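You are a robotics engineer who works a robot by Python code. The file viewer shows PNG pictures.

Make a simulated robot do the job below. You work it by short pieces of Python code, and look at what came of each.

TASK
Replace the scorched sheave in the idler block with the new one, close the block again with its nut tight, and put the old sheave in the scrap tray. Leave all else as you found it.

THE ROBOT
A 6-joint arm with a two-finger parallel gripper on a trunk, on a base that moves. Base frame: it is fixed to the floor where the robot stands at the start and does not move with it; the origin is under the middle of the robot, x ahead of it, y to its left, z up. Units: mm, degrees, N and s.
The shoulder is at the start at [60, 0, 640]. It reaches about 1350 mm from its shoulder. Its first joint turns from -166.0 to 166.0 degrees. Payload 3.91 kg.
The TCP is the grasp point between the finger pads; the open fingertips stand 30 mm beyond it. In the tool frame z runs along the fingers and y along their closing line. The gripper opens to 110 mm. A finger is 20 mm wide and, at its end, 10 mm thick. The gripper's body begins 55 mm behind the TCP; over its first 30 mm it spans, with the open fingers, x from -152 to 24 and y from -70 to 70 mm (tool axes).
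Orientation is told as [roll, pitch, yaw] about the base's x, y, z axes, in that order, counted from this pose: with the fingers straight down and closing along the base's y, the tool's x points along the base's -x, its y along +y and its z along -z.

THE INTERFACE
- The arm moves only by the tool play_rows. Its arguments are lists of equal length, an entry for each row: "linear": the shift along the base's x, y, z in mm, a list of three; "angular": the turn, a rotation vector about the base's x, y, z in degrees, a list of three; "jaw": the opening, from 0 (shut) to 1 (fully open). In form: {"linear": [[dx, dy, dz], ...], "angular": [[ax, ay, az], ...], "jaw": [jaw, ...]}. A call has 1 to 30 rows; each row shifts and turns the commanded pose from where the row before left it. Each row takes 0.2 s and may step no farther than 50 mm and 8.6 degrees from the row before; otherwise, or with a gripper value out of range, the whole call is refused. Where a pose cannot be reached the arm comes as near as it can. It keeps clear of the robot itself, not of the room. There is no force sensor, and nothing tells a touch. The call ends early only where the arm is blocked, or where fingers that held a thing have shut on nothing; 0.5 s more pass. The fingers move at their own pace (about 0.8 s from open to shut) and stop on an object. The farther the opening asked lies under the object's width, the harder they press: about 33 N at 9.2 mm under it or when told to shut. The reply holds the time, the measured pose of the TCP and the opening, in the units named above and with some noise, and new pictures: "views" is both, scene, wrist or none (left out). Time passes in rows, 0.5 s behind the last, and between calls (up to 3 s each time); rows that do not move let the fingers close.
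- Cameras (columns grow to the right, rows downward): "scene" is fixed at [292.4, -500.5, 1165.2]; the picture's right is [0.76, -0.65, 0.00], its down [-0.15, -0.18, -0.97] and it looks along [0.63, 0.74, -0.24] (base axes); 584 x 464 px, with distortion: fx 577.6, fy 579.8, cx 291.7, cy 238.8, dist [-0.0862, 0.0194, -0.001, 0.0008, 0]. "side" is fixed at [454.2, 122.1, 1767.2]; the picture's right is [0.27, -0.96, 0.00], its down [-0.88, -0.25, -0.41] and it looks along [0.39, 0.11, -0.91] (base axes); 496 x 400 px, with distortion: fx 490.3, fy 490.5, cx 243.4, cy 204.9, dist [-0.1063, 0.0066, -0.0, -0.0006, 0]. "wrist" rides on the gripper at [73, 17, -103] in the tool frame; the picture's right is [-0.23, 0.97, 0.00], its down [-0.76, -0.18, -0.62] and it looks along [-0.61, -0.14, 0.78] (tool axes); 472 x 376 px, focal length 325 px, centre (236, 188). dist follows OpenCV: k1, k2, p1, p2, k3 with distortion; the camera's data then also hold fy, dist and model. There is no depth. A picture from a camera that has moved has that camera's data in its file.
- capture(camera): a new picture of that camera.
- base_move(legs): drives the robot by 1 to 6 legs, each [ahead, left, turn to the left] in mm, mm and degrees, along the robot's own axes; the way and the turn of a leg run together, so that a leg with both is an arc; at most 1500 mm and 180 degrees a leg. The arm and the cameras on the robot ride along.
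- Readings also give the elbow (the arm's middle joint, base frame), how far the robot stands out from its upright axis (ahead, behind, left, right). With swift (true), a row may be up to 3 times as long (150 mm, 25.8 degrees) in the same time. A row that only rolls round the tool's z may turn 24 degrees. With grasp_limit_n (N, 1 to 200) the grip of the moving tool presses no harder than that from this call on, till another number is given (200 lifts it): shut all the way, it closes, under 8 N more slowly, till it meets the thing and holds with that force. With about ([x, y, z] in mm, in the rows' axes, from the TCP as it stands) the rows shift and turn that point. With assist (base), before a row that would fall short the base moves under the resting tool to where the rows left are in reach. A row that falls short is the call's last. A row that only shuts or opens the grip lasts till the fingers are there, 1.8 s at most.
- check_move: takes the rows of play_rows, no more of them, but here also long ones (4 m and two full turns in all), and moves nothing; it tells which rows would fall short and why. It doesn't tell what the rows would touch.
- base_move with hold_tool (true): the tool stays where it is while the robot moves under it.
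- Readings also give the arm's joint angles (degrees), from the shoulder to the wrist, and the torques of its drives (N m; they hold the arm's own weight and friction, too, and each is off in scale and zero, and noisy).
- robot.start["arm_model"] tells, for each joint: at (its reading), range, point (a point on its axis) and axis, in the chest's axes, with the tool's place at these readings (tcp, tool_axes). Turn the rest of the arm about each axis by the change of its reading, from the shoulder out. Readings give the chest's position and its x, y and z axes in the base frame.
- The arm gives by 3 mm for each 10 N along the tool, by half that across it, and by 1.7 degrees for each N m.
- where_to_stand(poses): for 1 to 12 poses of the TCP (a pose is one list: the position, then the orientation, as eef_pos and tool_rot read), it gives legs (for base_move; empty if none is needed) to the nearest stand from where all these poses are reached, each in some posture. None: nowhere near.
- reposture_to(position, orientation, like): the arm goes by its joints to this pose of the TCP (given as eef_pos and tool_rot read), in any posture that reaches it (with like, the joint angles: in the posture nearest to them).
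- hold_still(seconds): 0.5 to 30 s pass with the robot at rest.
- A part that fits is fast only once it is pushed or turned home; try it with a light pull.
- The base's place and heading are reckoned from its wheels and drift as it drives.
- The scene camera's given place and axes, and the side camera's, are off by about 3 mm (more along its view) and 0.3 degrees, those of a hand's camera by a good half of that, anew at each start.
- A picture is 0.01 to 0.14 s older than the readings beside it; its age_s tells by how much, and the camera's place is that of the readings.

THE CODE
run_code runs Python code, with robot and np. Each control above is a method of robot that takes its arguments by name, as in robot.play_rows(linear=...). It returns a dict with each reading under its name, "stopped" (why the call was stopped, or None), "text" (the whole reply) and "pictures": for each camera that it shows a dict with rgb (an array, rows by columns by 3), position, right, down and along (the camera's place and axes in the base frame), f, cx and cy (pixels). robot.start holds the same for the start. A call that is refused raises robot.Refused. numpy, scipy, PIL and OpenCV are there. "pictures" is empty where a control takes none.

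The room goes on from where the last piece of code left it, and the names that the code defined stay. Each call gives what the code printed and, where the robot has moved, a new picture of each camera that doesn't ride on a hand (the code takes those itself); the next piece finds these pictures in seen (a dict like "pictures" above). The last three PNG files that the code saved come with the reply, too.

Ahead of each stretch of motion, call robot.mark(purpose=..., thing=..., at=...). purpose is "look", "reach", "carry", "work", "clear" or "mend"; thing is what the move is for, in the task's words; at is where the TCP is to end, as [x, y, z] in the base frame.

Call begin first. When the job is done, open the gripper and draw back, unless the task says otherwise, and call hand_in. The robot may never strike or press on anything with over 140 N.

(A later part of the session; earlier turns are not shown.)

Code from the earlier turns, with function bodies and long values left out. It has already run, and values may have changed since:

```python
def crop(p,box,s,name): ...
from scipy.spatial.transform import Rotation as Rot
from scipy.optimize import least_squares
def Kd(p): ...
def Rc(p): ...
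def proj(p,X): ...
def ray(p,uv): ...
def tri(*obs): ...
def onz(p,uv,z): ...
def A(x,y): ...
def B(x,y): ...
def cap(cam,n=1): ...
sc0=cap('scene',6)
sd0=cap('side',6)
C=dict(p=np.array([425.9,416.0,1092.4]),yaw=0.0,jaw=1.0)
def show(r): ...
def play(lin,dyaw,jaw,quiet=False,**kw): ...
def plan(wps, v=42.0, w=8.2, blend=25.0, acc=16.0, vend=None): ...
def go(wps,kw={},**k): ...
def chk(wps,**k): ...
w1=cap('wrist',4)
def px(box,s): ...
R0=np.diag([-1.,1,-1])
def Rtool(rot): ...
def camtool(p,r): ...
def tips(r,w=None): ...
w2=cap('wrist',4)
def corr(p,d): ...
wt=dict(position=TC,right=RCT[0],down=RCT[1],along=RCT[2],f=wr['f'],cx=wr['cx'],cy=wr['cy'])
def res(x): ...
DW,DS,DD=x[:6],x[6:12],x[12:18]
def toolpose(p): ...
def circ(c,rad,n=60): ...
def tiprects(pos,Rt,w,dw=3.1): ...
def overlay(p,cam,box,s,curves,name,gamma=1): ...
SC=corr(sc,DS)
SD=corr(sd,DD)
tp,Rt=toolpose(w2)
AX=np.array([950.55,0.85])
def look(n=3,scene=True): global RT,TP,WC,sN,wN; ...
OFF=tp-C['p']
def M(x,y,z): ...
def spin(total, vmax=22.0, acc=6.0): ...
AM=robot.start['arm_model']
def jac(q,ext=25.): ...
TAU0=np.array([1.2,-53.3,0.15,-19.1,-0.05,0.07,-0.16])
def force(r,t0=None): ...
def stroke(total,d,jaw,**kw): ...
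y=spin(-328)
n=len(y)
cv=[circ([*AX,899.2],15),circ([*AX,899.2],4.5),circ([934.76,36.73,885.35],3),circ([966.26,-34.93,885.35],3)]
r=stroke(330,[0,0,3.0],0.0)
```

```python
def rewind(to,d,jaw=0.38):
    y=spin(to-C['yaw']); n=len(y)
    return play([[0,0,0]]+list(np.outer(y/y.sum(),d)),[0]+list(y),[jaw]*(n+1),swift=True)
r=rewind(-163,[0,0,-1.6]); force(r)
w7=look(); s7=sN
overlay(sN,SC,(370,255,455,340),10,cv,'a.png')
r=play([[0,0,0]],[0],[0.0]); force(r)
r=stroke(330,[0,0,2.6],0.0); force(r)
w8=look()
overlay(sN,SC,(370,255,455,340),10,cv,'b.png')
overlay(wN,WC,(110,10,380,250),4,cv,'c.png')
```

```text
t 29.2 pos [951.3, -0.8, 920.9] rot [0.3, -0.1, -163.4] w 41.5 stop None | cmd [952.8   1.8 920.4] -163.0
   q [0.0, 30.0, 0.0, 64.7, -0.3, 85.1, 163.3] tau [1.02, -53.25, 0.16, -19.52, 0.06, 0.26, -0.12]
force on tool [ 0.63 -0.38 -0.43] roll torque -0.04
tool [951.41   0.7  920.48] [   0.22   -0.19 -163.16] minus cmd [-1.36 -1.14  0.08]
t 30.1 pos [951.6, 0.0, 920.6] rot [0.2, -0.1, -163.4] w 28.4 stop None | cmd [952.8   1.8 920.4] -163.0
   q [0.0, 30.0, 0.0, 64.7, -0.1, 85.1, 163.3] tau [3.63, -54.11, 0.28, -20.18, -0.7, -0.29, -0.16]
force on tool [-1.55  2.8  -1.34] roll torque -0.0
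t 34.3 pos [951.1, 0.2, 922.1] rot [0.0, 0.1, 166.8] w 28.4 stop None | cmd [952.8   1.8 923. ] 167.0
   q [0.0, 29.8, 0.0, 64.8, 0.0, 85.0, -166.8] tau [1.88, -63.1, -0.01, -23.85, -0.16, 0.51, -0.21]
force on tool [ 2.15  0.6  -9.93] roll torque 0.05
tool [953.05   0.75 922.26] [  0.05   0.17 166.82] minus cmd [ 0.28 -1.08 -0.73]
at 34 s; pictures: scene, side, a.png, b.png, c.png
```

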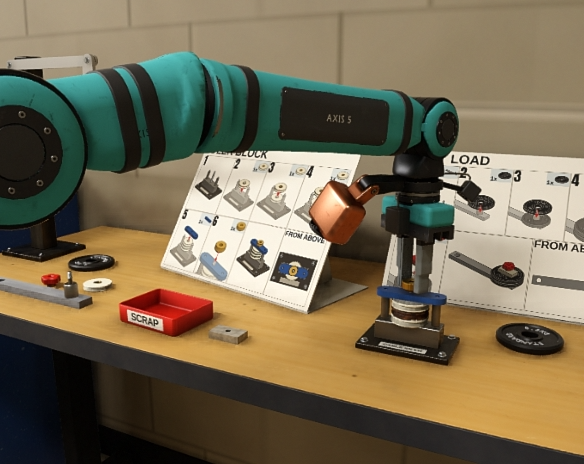

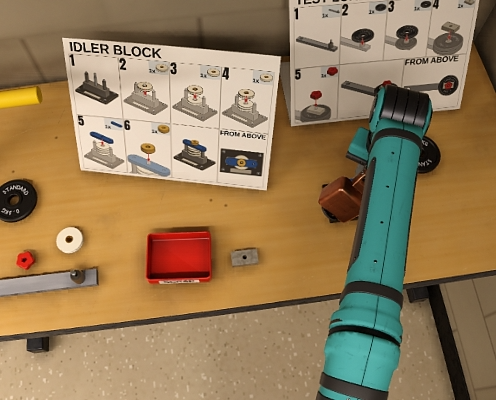

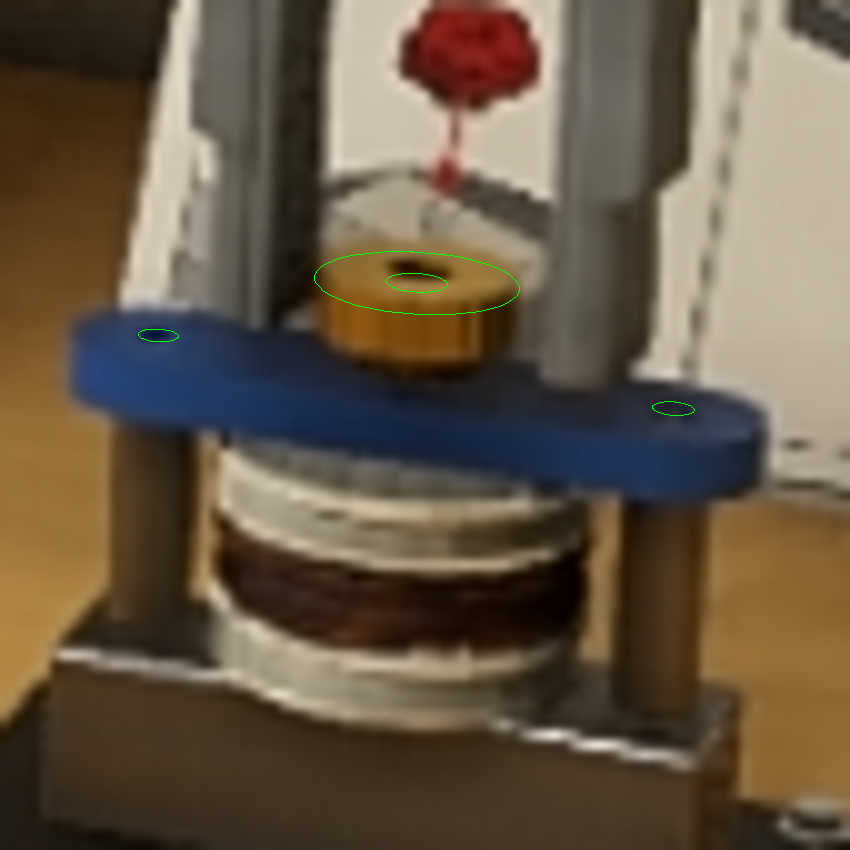

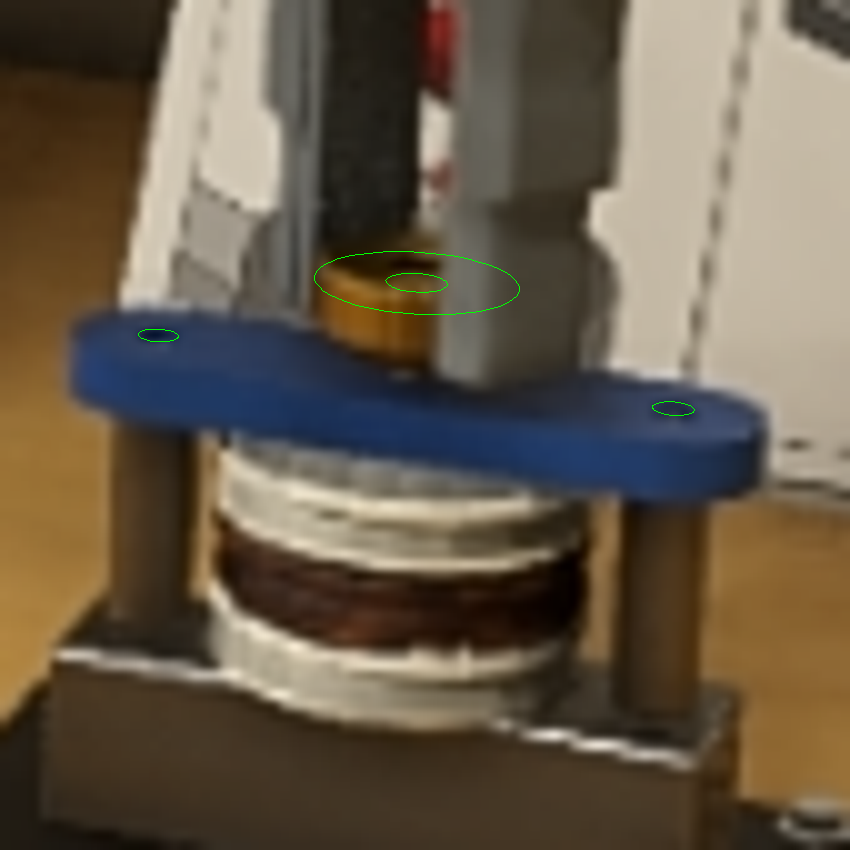

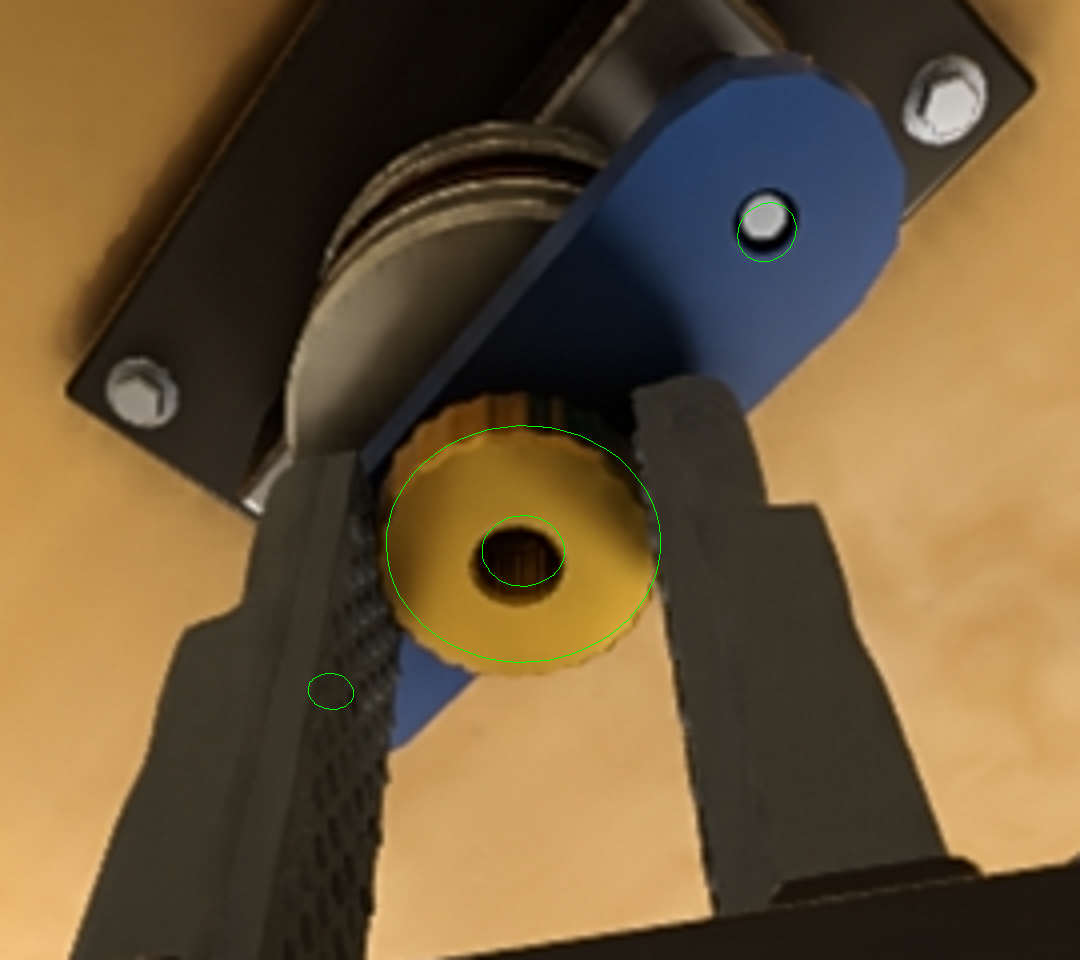

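```python
r=rewind(-163,[0,0,-1.0]); force(r)
w9=look(); s9=sN
overlay(sN,SC,(370,255,455,340),10,cv,'a.png')
r=play([[0,0,0]],[0],[0.0]); force(r)
r=stroke(330,[0,0,2.4],0.0); force(r)
w10=look(); s10=sN
overlay(sN,SC,(370,255,455,340),10,cv,'b.png')
overlay(wN,WC,(110,10,380,250),4,cv,'c.png')
```

```text
t 39.1 pos [950.1, -0.4, 923.0] rot [0.1, -0.1, -163.4] w 41.6 stop None | cmd [952.8   1.8 922. ] -163.0
   q [0.0, 29.9, 0.0, 64.6, -0.2, 85.3, 163.3] tau [1.53, -54.11, 0.11, -19.43, -0.05, 0.24, -0.1]
force on tool [ 0.71  0.14 -0.8 ] roll torque -0.06
tool [951.56   1.05 923.55] [   0.12   -0.07 -163.32] minus cmd [-1.21 -0.79  1.55]
t 39.8 pos [950.0, -0.1, 923.0] rot [0.1, -0.2, -163.4] w 28.9 stop None | cmd [952.8   1.8 922. ] -163.0
   q [0.0, 30.0, 0.0, 64.5, -0.2, 85.4, 163.4] tau [1.94, -51.49, -0.06, -20.29, -0.15, -0.66, -0.21]
force on tool [-3.45  0.59  0.08] roll torque 0.05
t 44.0 pos [949.6, 0.9, 924.5] rot [-0.3, -0.1, 166.6] w 28.9 stop None | cmd [952.8   1.8 924.4] 167.0
   q [0.1, 29.8, 0.0, 64.6, 0.2, 85.3, -166.7] tau [3.54, -55.37, 0.42, -21.85, -0.35, -0.13, -0.17]
force on tool [-1.13  1.82 -3.66] roll torque 0.01
tool [951.24  -0.65 924.23] [ -0.19  -0.06 166.66] minus cmd [-1.53 -2.48 -0.17]
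at 44 s; pictures: scene, side, a.png, b.png, c.png
```

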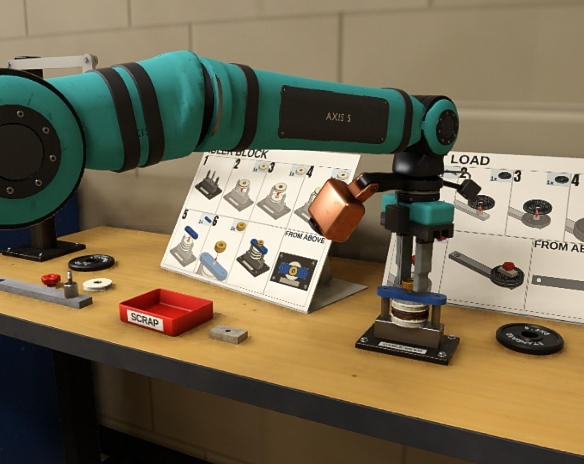

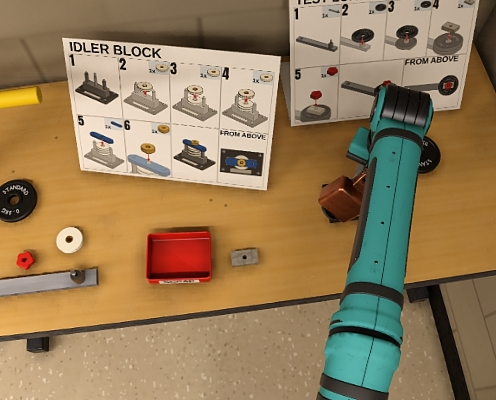

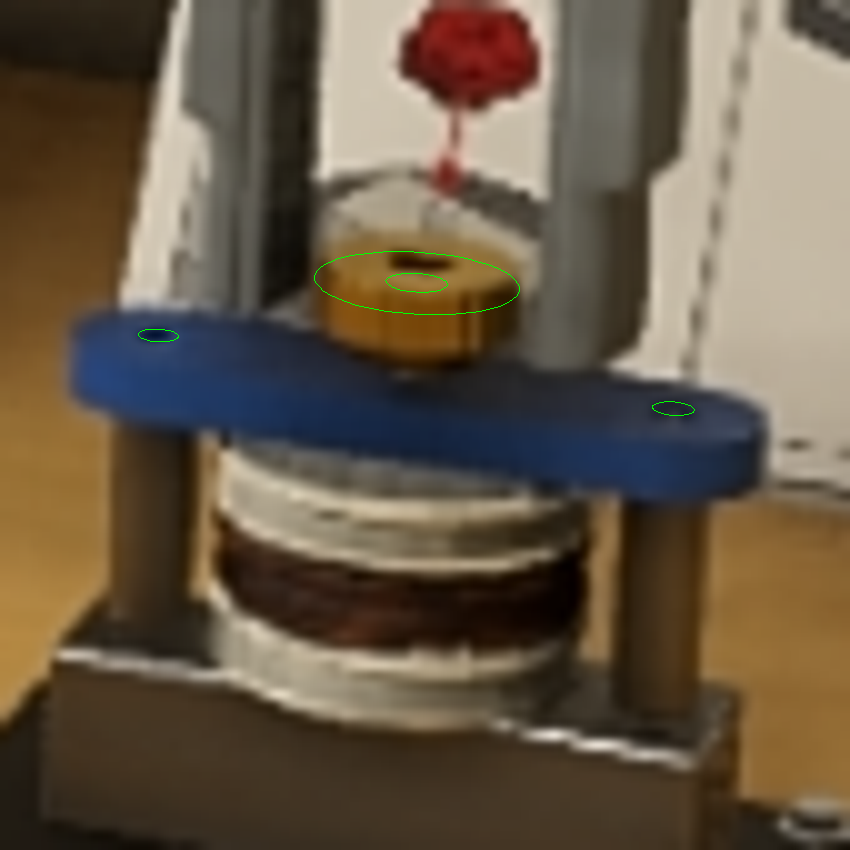

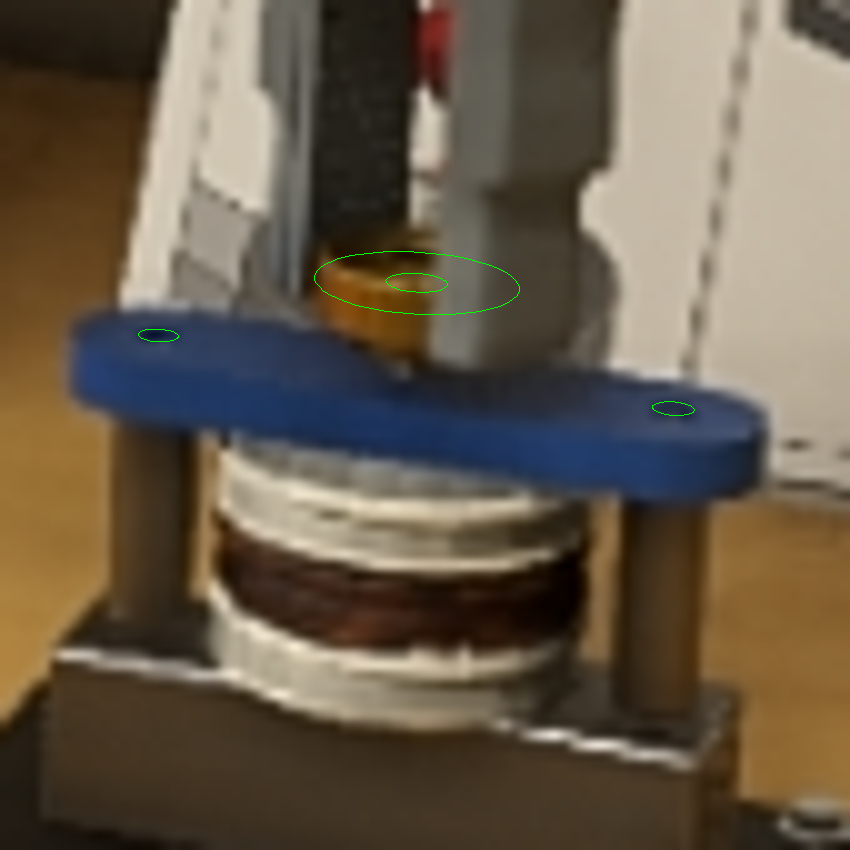

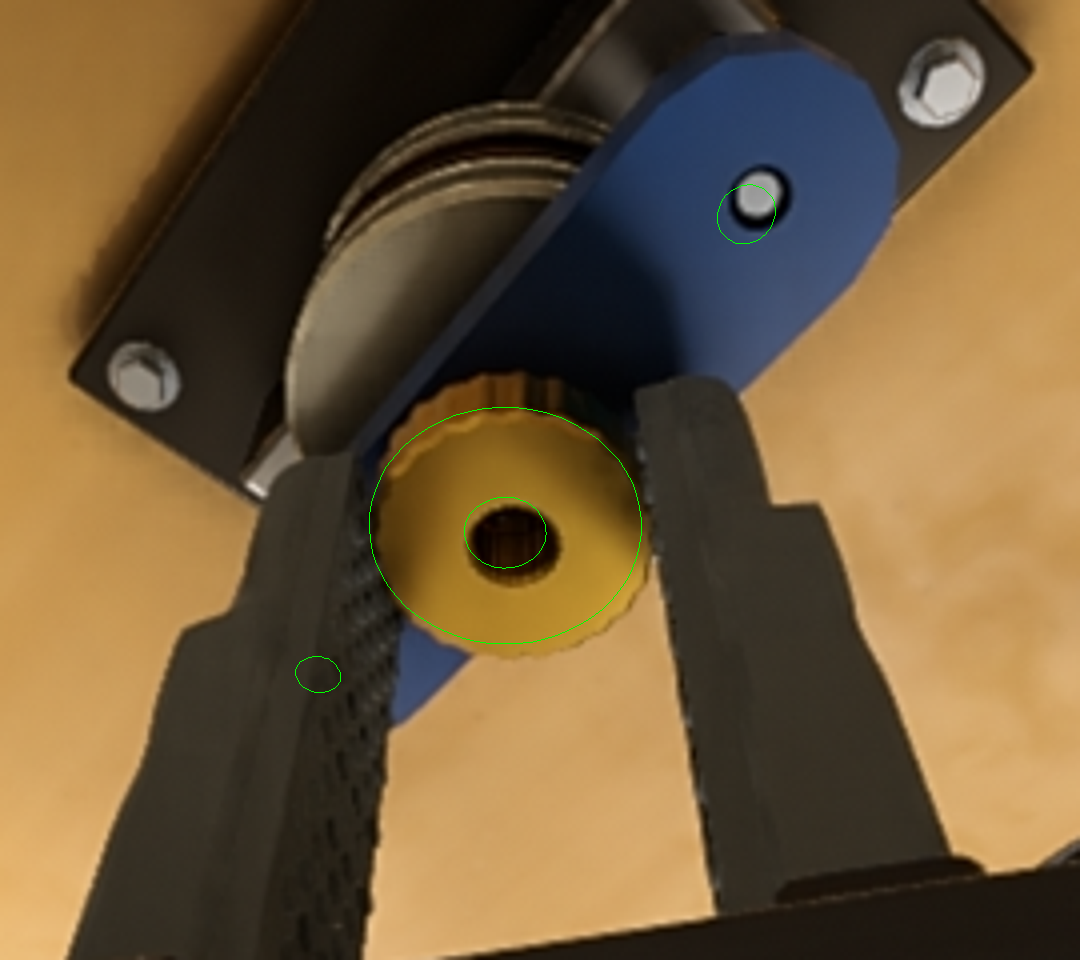

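```python
r=play([[0,0,1.5],[0,0,1.5]],[0,0],[0,0]); force(r)
w11=look(); s11=sN
overlay(sN,SC,(370,255,455,340),10,cv,'b.png')
```

```text
t 44.6 pos [949.7, 0.8, 924.5] rot [-0.1, -0.4, 166.7] w 28.9 stop None | cmd [952.8   1.8 927.4] 167.0
   q [0.1, 30.0, 0.0, 64.4, 0.3, 85.7, -166.8] tau [5.06, -58.88, 0.18, -25.52, -0.57, -1.12, -0.2]
force on tool [-5.4   3.1  -8.75] roll torque 0.04
tool [951.43   0.35 925.03] [ -0.24  -0.28 166.73] minus cmd [-1.35 -1.49 -2.37]
at 45 s; pictures: scene, side, b.png
```

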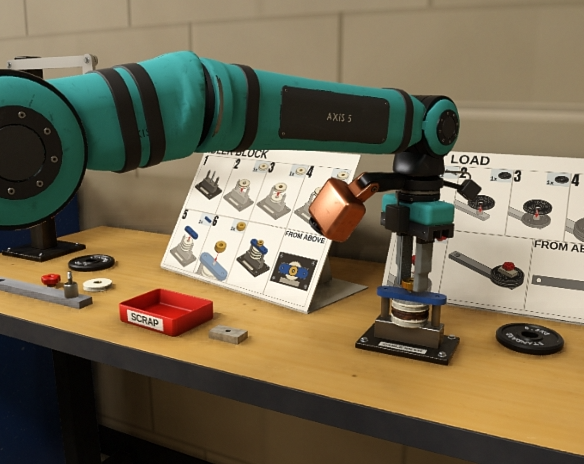

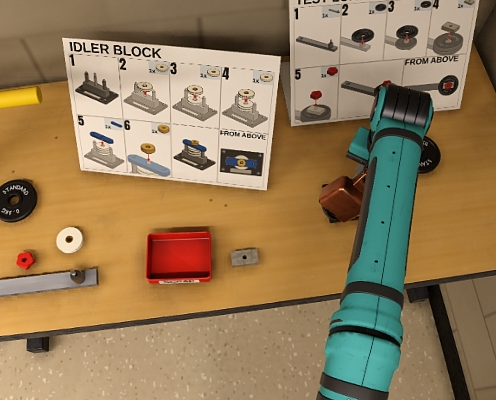

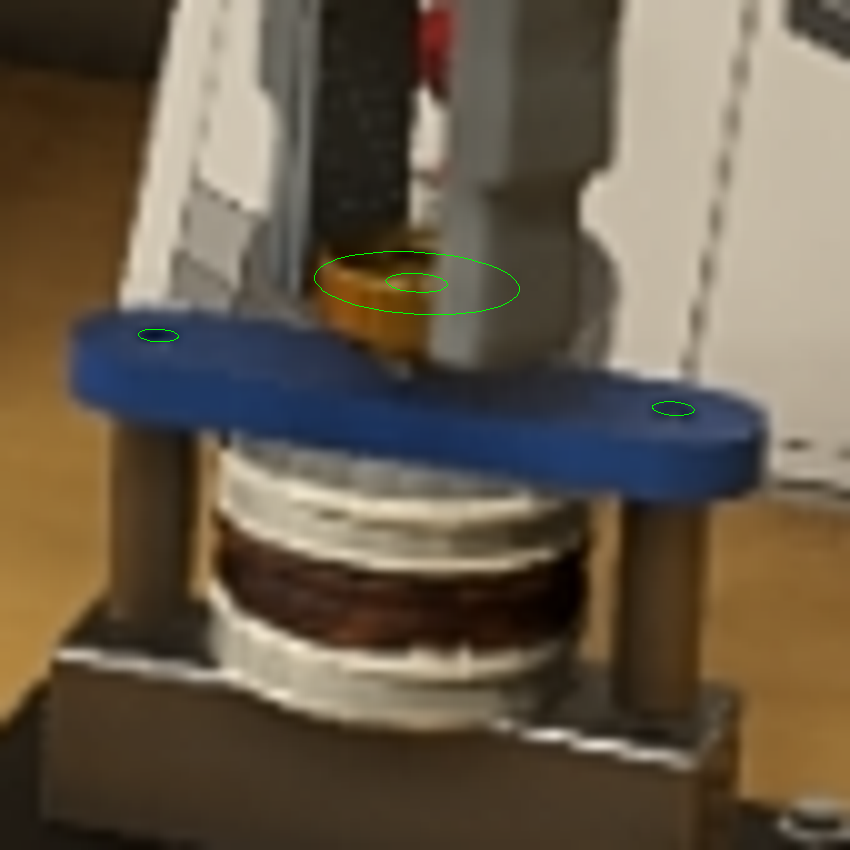

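```python
r=rewind(-163,[-0.2,0.3,-4.2]); force(r)
w12=look(); s12=sN
overlay(sN,SC,(370,255,455,340),10,cv,'a.png')
r=play([[0,0,0]],[0],[0.0]); force(r)
r=stroke(330,[0,0,3.8],0.0); force(r)
w13=look(); s13=sN
overlay(sN,SC,(370,255,455,340),10,cv,'b.png')
overlay(wN,WC,(110,10,380,250),4,cv,'c.png')
```

```text
t 49.3 pos [951.4, 0.3, 924.0] rot [-0.2, -0.1, -163.4] w 42.2 stop None | cmd [952.6   2.1 923.2] -163.0
   q [0.0, 30.1, 0.0, 64.2, 0.1, 85.6, 163.2] tau [2.08, -53.91, 0.11, -19.39, 0.01, 0.22, -0.14]
force on tool [ 0.61  0.21 -0.65] roll torque -0.02
tool [951.68   2.34 925.66] [  -0.22   -0.07 -163.33] minus cmd [-0.9   0.2   2.46]
t 49.8 pos [952.0, -0.3, 924.0] rot [-0.1, 0.0, -163.4] w 28.7 stop None | cmd [952.6   2.1 923.2] -163.0
   q [0.0, 29.9, 0.0, 64.5, 0.1, 85.3, 163.3] tau [2.09, -55.37, -0.08, -19.09, -0.38, 0.24, -0.16]
force on tool [ 1.    1.28 -1.16] roll torque -0.0
t 54.0 pos [950.9, -1.3, 927.9] rot [0.1, 0.0, 166.8] w 28.7 stop None | cmd [952.6   2.1 927. ] 167.0
   q [0.0, 30.0, 0.0, 64.0, -0.1, 85.8, -166.8] tau [0.57, -53.7, 0.06, -19.34, 0.12, 0.12, -0.18]
force on tool [ 0.2  -0.73 -0.46] roll torque 0.02
tool [951.62   0.51 927.4 ] [  0.11  -0.1  166.7 ] minus cmd [-0.96 -1.63  0.4 ]
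at 54 s; pictures: scene, side, a.png, b.png, c.png
```

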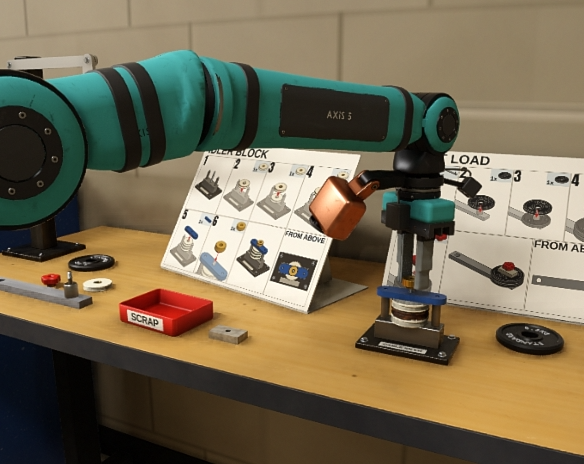

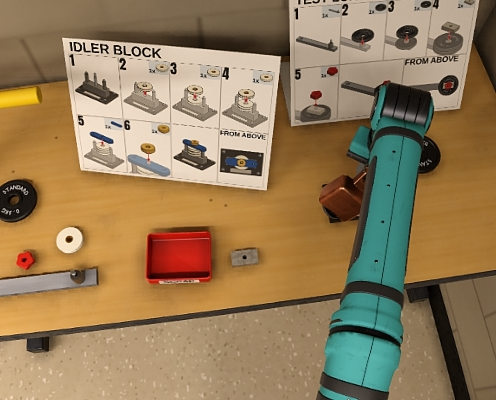

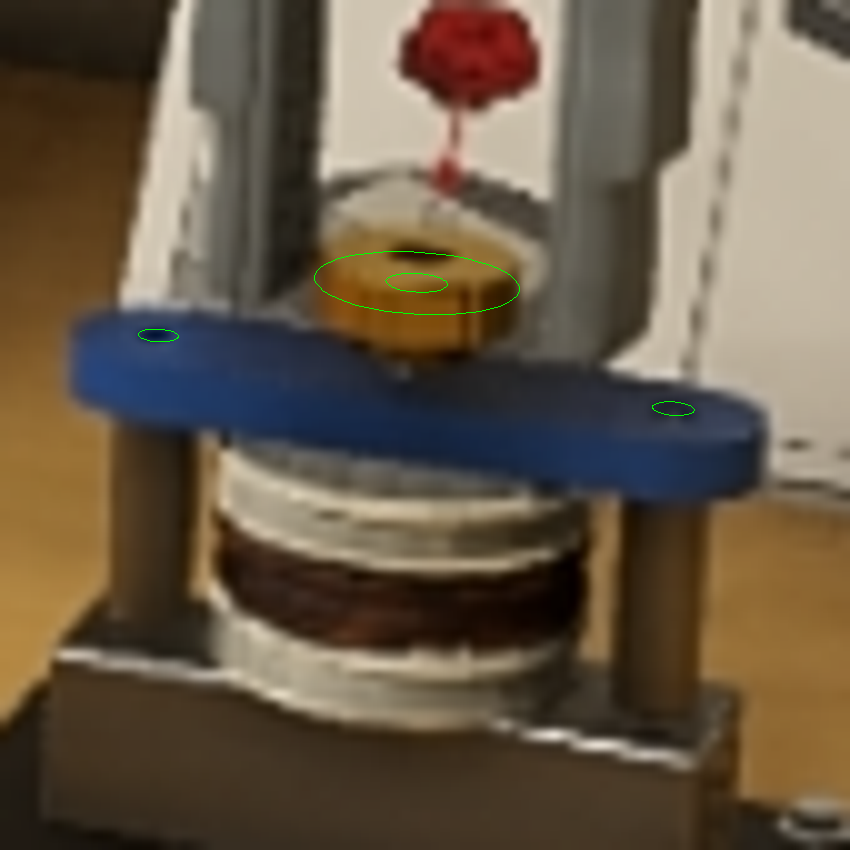

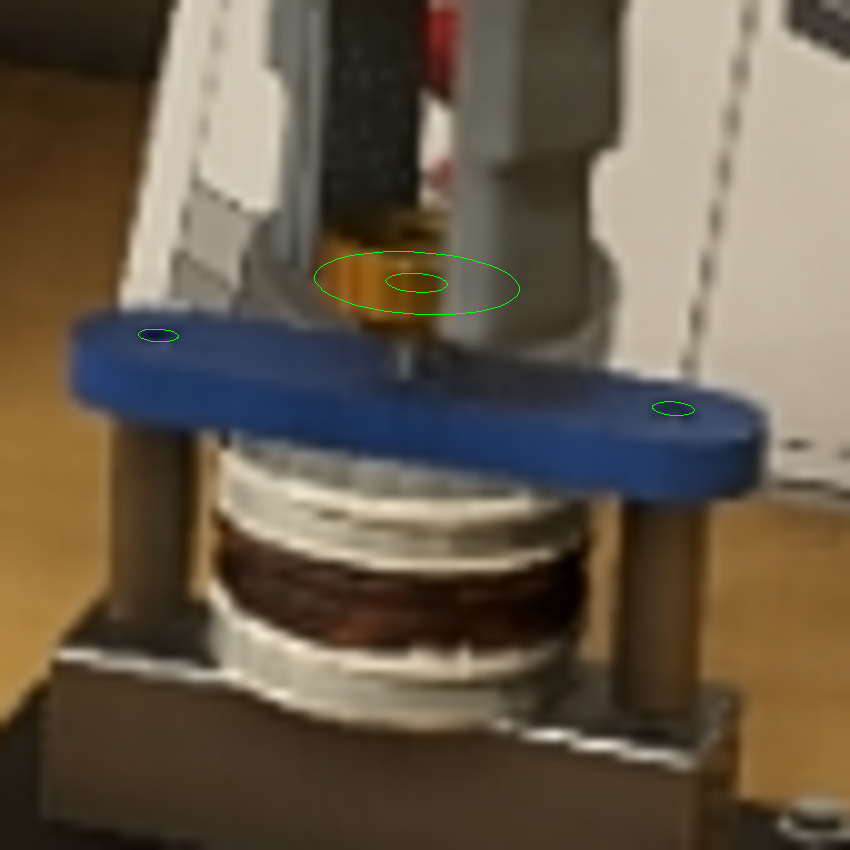

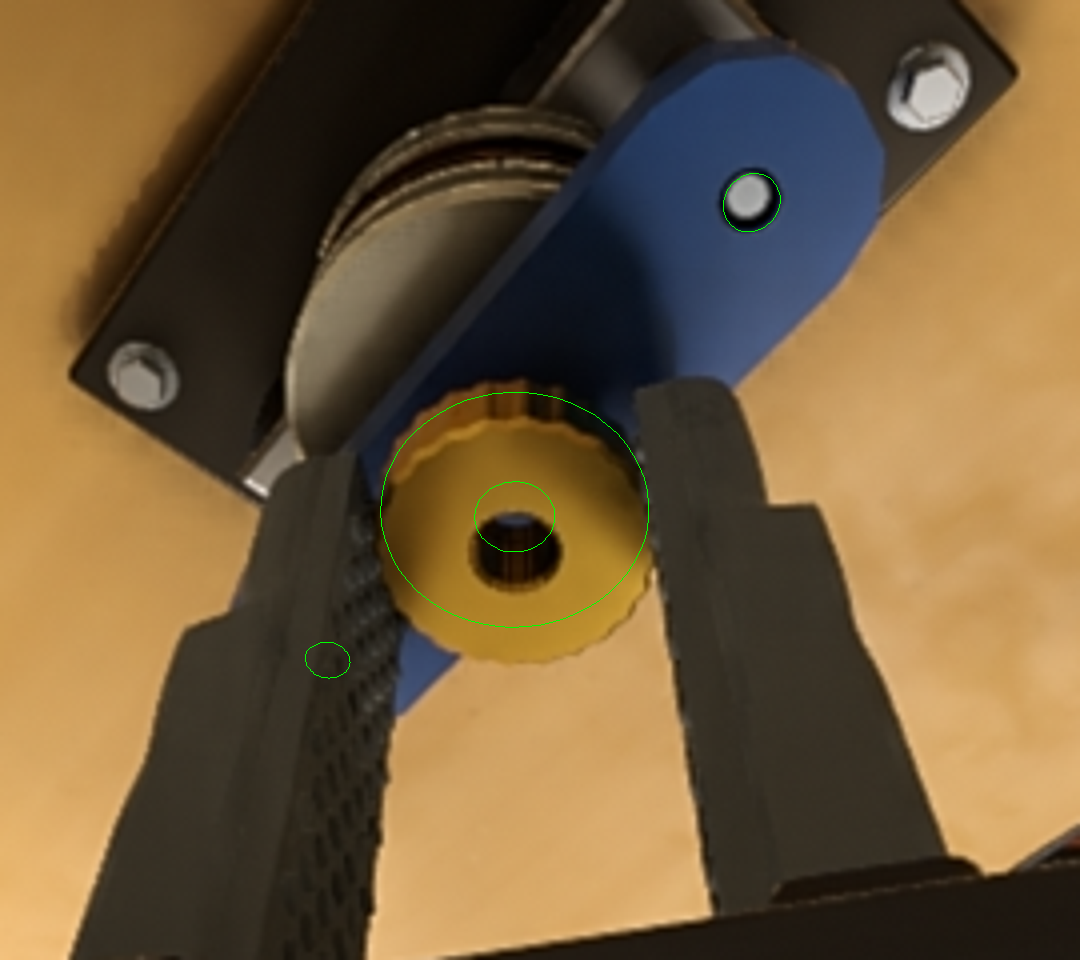

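```python
U=np.array([np.cos(np.radians(23.7)),np.sin(np.radians(23.7))]); V=np.array([-U[1],U[0]])
def uv(X): return np.array([(np.array(X[:2])-AX)@U,(np.array(X[:2])-AX)@V])
def XY(u,v): return AX+u*U+v*V
def blob(p,c,rad=4,dark=True):
    g=np.asarray(p['rgb'],float).mean(2); x0,y0=int(round(c[0])),int(round(c[1])); w=g[y0-rad:y0+rad+1,x0-rad:x0+rad+1]
    d=(np.median(w)-w) if dark else (w-np.median(w)); d=np.clip(d-0.3*d.max(),0,None); yy,xx=np.mgrid[-rad:rad+1,-rad:rad+1]
    return (x0+(d*xx).sum()/d.sum(),y0+(d*yy).sum()/d.sum())
print('spot',tri((SC,blob(sc0,(354,375))),(corr(w1,DW),blob(w1,(105,53),7))),tri((SC,blob(sc0,(359,376))),(corr(w2,DW),blob(w2,(232,194),6))))
print('spot',tri((SC,blob(sc0,(354,375))),(corr(w1,DW),blob(w1,(105,53),7)),(corr(w2,DW),blob(w2,(232,194),6)),(SD,blob(sd0,(352,259)))))
for q in [(100,341),(300,389),(560,451)]: X=onz(SC,q,800); print('edge',X,uv(X))
for n,a,b in [('handle end',(146,96),(39,95)),('new',(97.3,281.5),(68.7,238.7)),('stud',(69,271.5),(71,274)),('knob',(50.5,276.5),(24,260)),('disc1',(91,260),(14,199)),('disc2',(530,334),(418.5,152)),('plate',(227.5,330.3),(244,257)),('trayFL',(119,303.5),(146,279)),('trayFR',(172.5,319.5),(212,276)),('trayBR',(212,300.5),(210,231)),('trayBL',(159,288.5),(148,234))]:
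    X,e=tri((SC,a),(SD,b)); print(n,X,e,uv(X))
print('post',onz(SC,(45,246),808))
crop(cap('side',3),(0,170,280,320),4,'a.png')
```

```text
spot (array([815.5, -14.6, 799.9]), [0.1, 0.1]) (array([817.1, -15.1, 799.7]), [0.5, 0.5])
spot (array([815.9, -14.9, 799.7]), [0.4, 0.6, 0.6, 0.8])
edge [595.25 318.63 800.  ] [-197.6  433.8]
edge [735.03   4.54 800.  ] [-195.86   90.01]
edge [ 854.1  -285.51  800.  ] [-203.42 -223.44]
handle end [ 804.2  538.6 1169.1] [3.4, 3.4] [ 82.14 551.22]
new [689.1 559.5 817.2] [1.5, 1.5] [-14.85 616.62]
stud [614.5 502.8 865.3] [3.8, 3.8] [-105.95  594.69]
knob [618.7 626.5 825.3] [2.4, 2.4] [-52.38 706.27]
disc1 [738.  714.5 818.3] [1.1, 1.1] [ 92.23 738.9 ]
disc2 [1105.9 -115.6  810.2] [0.6, 0.6] [  95.44 -169.07]
plate [754. 199. 814.] [0.6, 0.6] [-100.33  260.44]
trayFL [651.  369.1 834.3] [1.4, 1.4] [-126.27  457.6 ]
trayFR [689.5 248.1 834.4] [2.7, 2.7] [-139.65  331.33]
trayBR [779.9 279.6 835.3] [0.8, 0.8] [-44.21 323.83]
trayBL [740.9 398.4 833.5] [1.4, 1.4] [-32.17 448.29]
post [711.33 951.94 808.  ]
at 54 s; pictures: a.png
```

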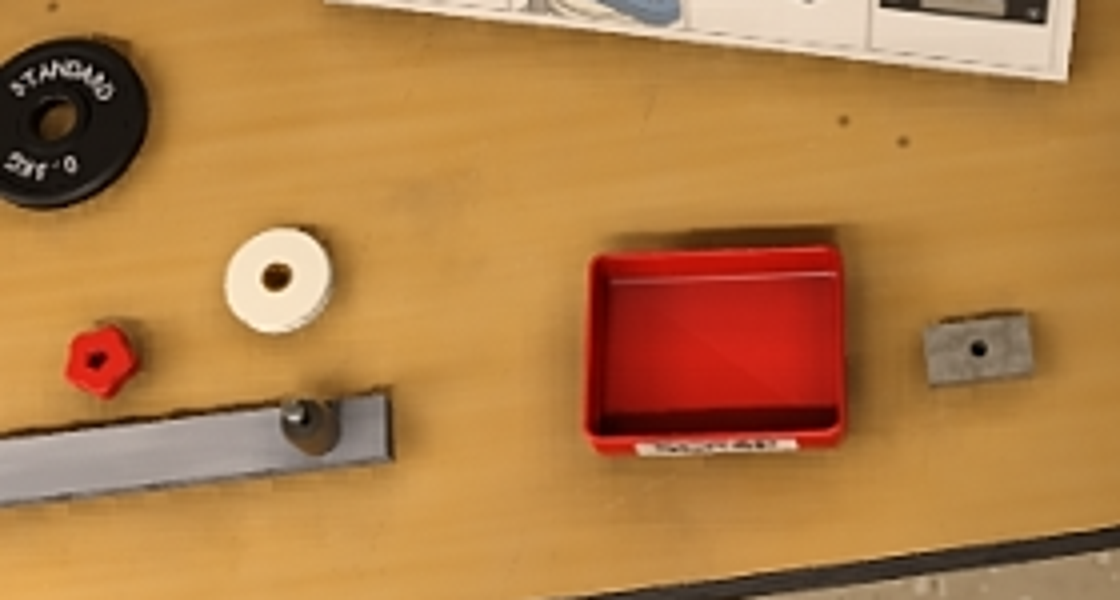

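```python
OFF=np.array([-1.4,-1.5,0.6])
NUTP=XY(-105,120); SHP=XY(-112,40); PLP=XY(-112,-62)
robot.mark(purpose='carry',thing='nut, to a free place on the bench',at=[*NUTP.round(1),834])
r=go([(C['p']+[0,0,22],167,0),(M(*XY(-95,108),935),143,0),(M(*NUTP,850),140,0),(M(*NUTP,834.2),140,0,7)],blend=[12,40,3])
look()
cv=[circ([*NUTP,813.6],15),circ([*NUTP,799.8],15)]
overlay(sN,SC,(240,290,340,380),9,cv,'a.png')
overlay(wN,WC,(110,10,380,250),3,cv,'b.png')
crop(sN,(370,255,455,340),10,'c.png'); s_plate=sN
```

```text
t 56.7 pos [805.7, 68.2, 833.4] rot [0.3, 0.0, 140.1] w 28.7 stop None | cmd [807.6  70.  833.6] 140.0
   q [-5.3, 16.9, 0.0, 93.9, -0.2, 69.2, -134.6] tau [1.63, -40.89, 0.2, -19.22, 0.15, 0.08, -0.19]
tool [806.17  69.27 833.51] [  0.21   0.1  139.95] minus cmd [-1.4  -0.75 -0.09]
at 57 s; pictures: scene, side, a.png, b.png, c.png
```

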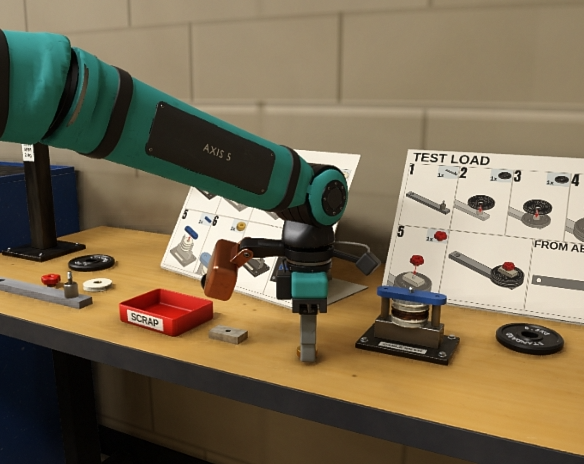

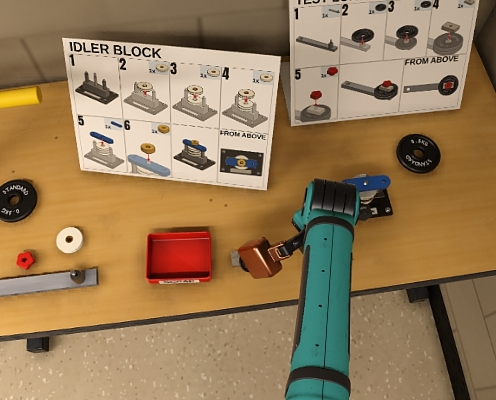

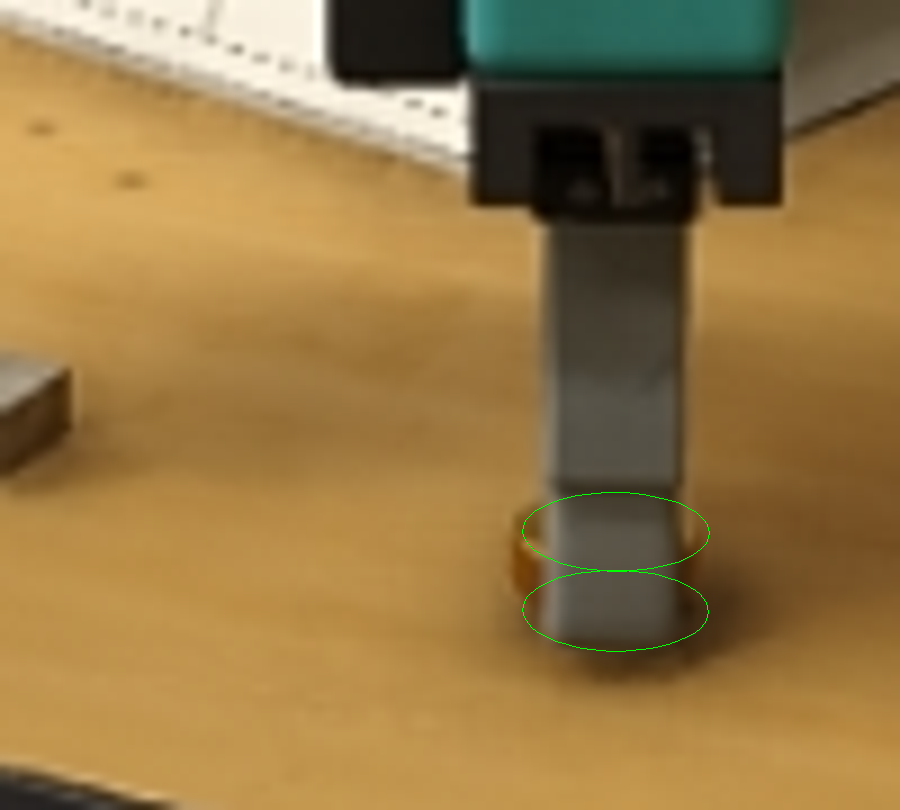

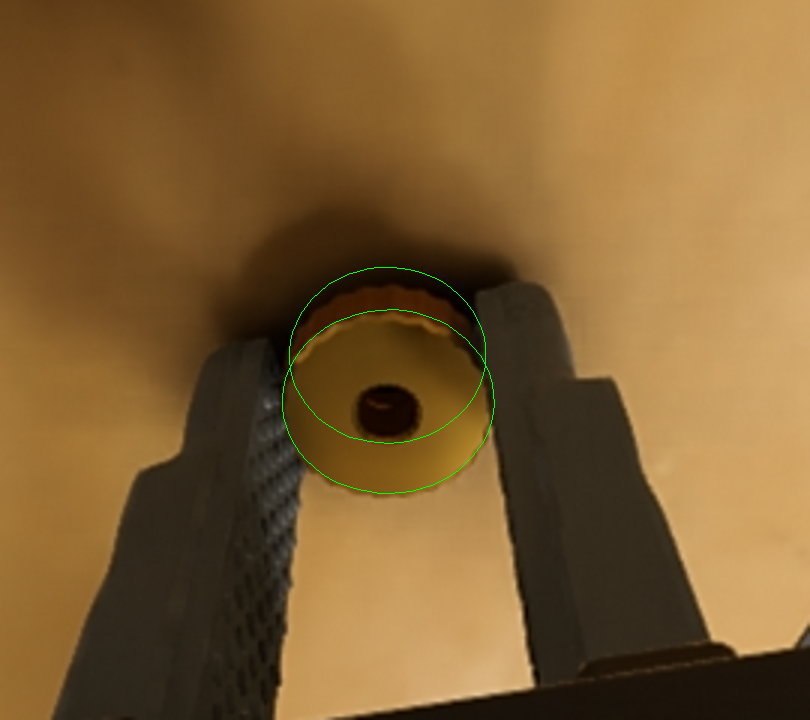

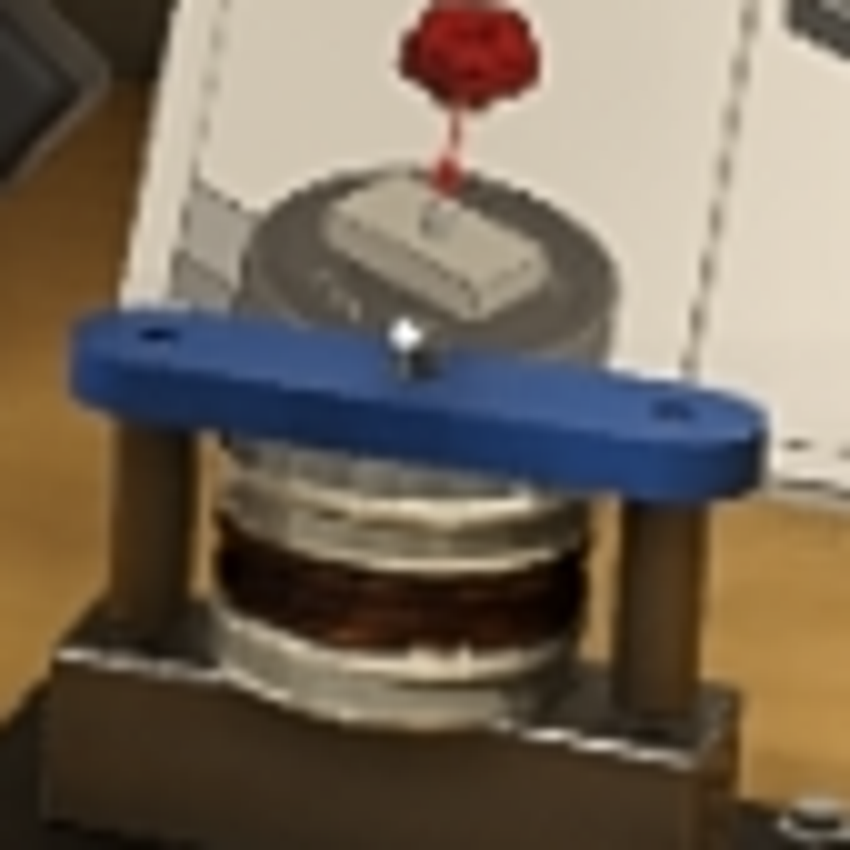

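```python
NUT_CMD=dict(C); w_nutdown=wN
robot.mark(purpose='clear',thing='nut',at=[*NUTP.round(1),834])
r=play([[0,0,0]],[0],[0.42]); w_nutrel=look(scene=False)
crop(wN,(110,10,380,250),3,'c.png')
robot.mark(purpose='reach',thing='top plate of the idler block',at=[950.6,0.9,907.5])
YB=113.7
r=go([(M(*NUTP,932),133,0.42),(M(*AX,940),YB,0.42),(M(*AX,907.6),YB,0.42,14)],blend=[40,14]); force(r)
w14=look()
def platecurve(c,z,ang=113.7,hl=39.1,rad=14):
    t=np.linspace(-90,90,20); a=np.radians(ang); e=np.array([np.cos(a),np.sin(a)]); f=np.array([-e[1],e[0]])
    p=[np.array(c)+s*((hl+rad*np.cos(np.radians(k)))*e+rad*np.sin(np.radians(k))*f) for s in(1,-1) for k in t]; p.append(p[0])
    return [np.c_[np.array(p),np.full(len(p),z)]]+[circ([*(np.array(c)+s*hl*e),z],3.2) for s in(1,-1)]+[circ([*c,z],4.5)]
cv=platecurve(AX,885.35)+tiprects(TP,RT,r['grip_width'])
overlay(sN,SC,(370,255,455,340),10,cv,'a.png')
overlay(wN,WC,(110,0,380,250),4,cv,'b.png')
```

```text
t 57.3 pos [805.2, 67.9, 834.2] rot [-0.2, 0.0, 139.9] w 46.8 stop None | cmd [807.6  70.  833.6] 140.0
   q [-5.2, 16.8, 0.0, 94.1, 0.1, 68.8, -134.9] tau [1.91, -41.52, 0.35, -18.63, 0.3, 0.01, -0.19]
tool [806.38  68.67 832.82] [ -0.17   0.02 139.96] minus cmd [-1.19 -1.35 -0.78]
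t 59.8 pos [953.0, -0.6, 906.5] rot [0.1, -0.1, 113.5] w 46.8 stop None | cmd [952.    2.4 907. ] 113.7
   q [0.0, 30.2, 0.0, 65.8, -0.1, 83.8, -113.5] tau [1.83, -54.64, 0.91, -19.35, 0.17, 0.05, -0.24]
force on tool [ 0.08 -0.33 -0.96] roll torque 0.08
tool [955.28   1.67 905.83] [  0.09   0.11 113.56] minus cmd [ 3.33 -0.68 -1.17]
at 60 s; pictures: scene, side, c.png, a.png, b.png
```

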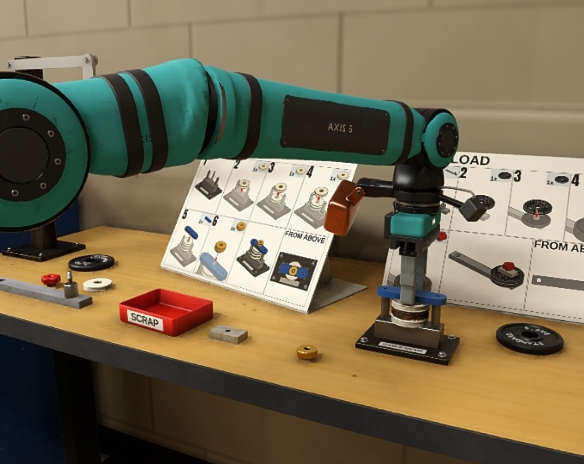

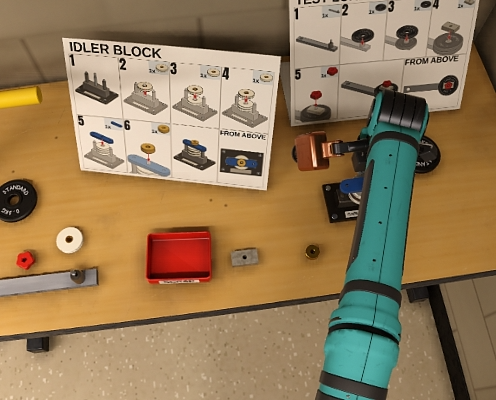

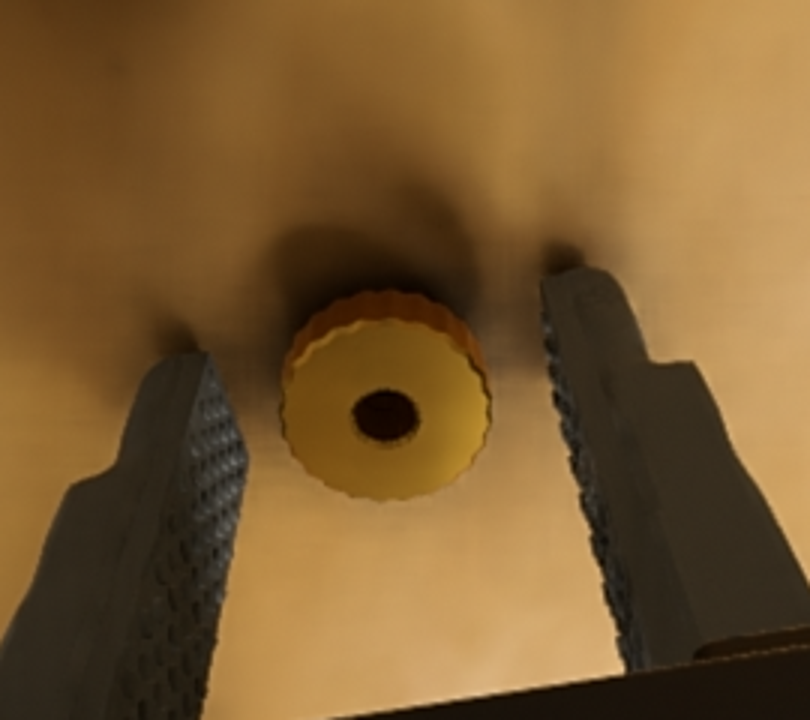

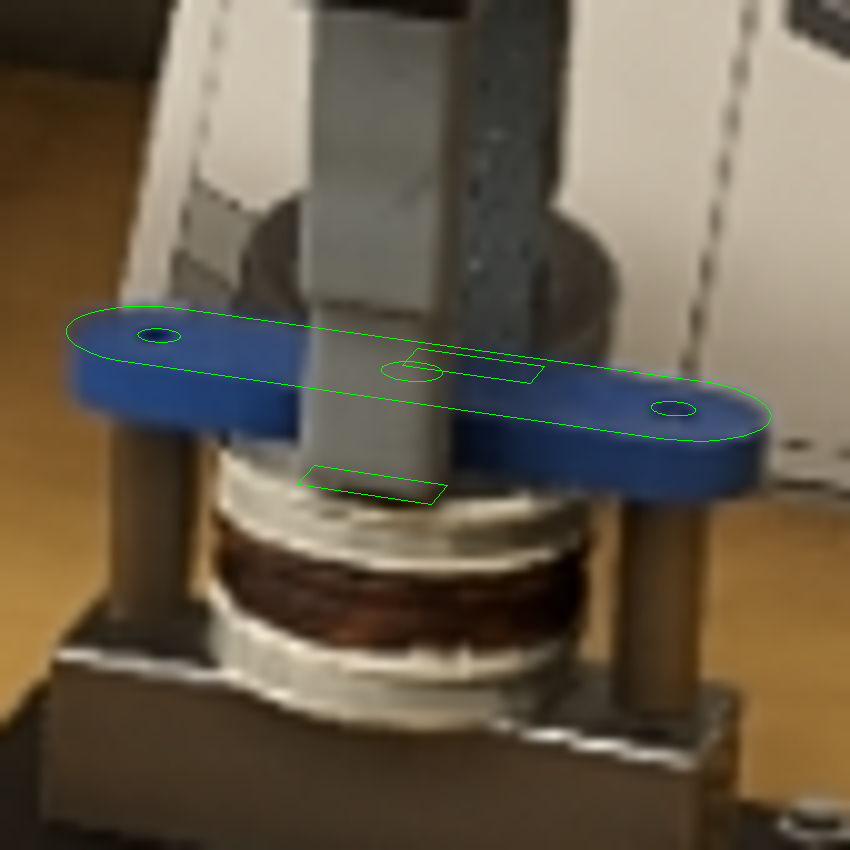

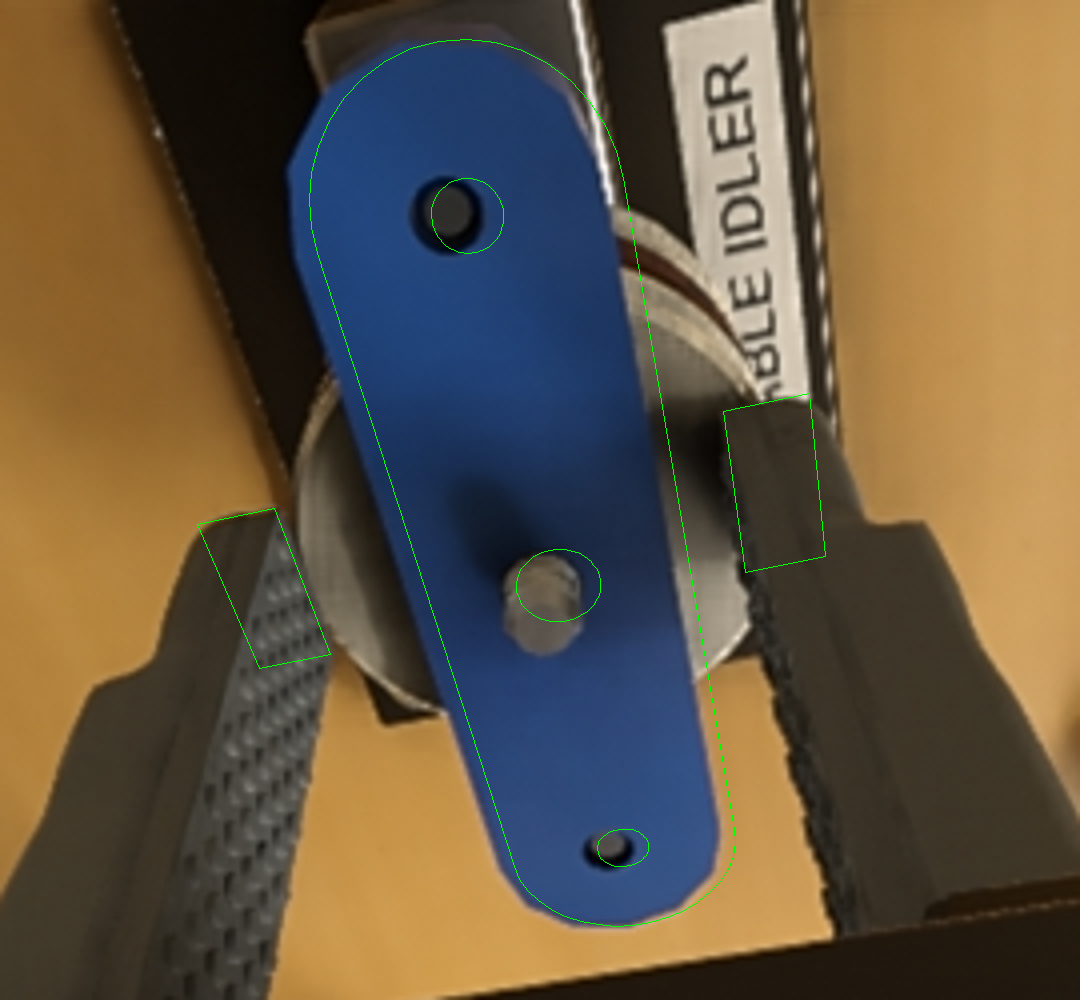

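```python
WT=corr(wt,DW)
def camat(pos,eul):
    Rt=Rtool(eul); q=dict(WT); q['position']=np.array(pos)+Rt@WT['position']; q['right'],q['down'],q['along']=Rc(WT)@Rt.T; return q
def prior(p,r):
    tp,Rt=toolpose(p); e=Rot.from_matrix(Rt@R0.T).as_euler('xyz',degrees=True)
    return np.r_[(tp+np.array(r['eef_pos']))/2,(e+np.array(r['tool_rot']))/2]
def pnp(p,r,obs,sig=0.4):
    x0=prior(p,r)
    f=lambda x:np.r_[((proj(camat(x[:3],x[3:]),[o[0] for o in obs])-np.array([o[1] for o in obs]))/sig).ravel(),(x-x0)/[1.2,1.2,0.7,.08,.08,.1]]
    s=least_squares(f,x0); print('pnp',s.x,'uv',uv(s.x),'res',s.fun); return s.x
HL=np.array([934.76,36.73,885.35]); HR=np.array([966.26,-34.93,885.35])
Q=px((110,0),4)
x=pnp(w14,r,[(HR,Q(447,216)),(HL,Q(609,850)),([*AX,885.35],Q(541,587))])
print(r['chest position'],r['chest axes'],r['robot x, y, heading'])
```

```text
pnp [953.46   1.41 905.55   0.09   0.02 113.55] uv [ 2.89 -0.66] res [-0.22  0.49  0.02 -0.56  0.31 -0.16 -0.56  0.73 -0.87 -0.    0.15  0.2 ]
[63.1, -0.3, 638.1] [[1.0, -0.0001, -0.0055], [0.0001, 1.0, 0.0], [0.0055, 0.0, 1.0]] [-0.5, -4.9, 0.1]
at 60 s; pictures: none, as the robot has not moved
```

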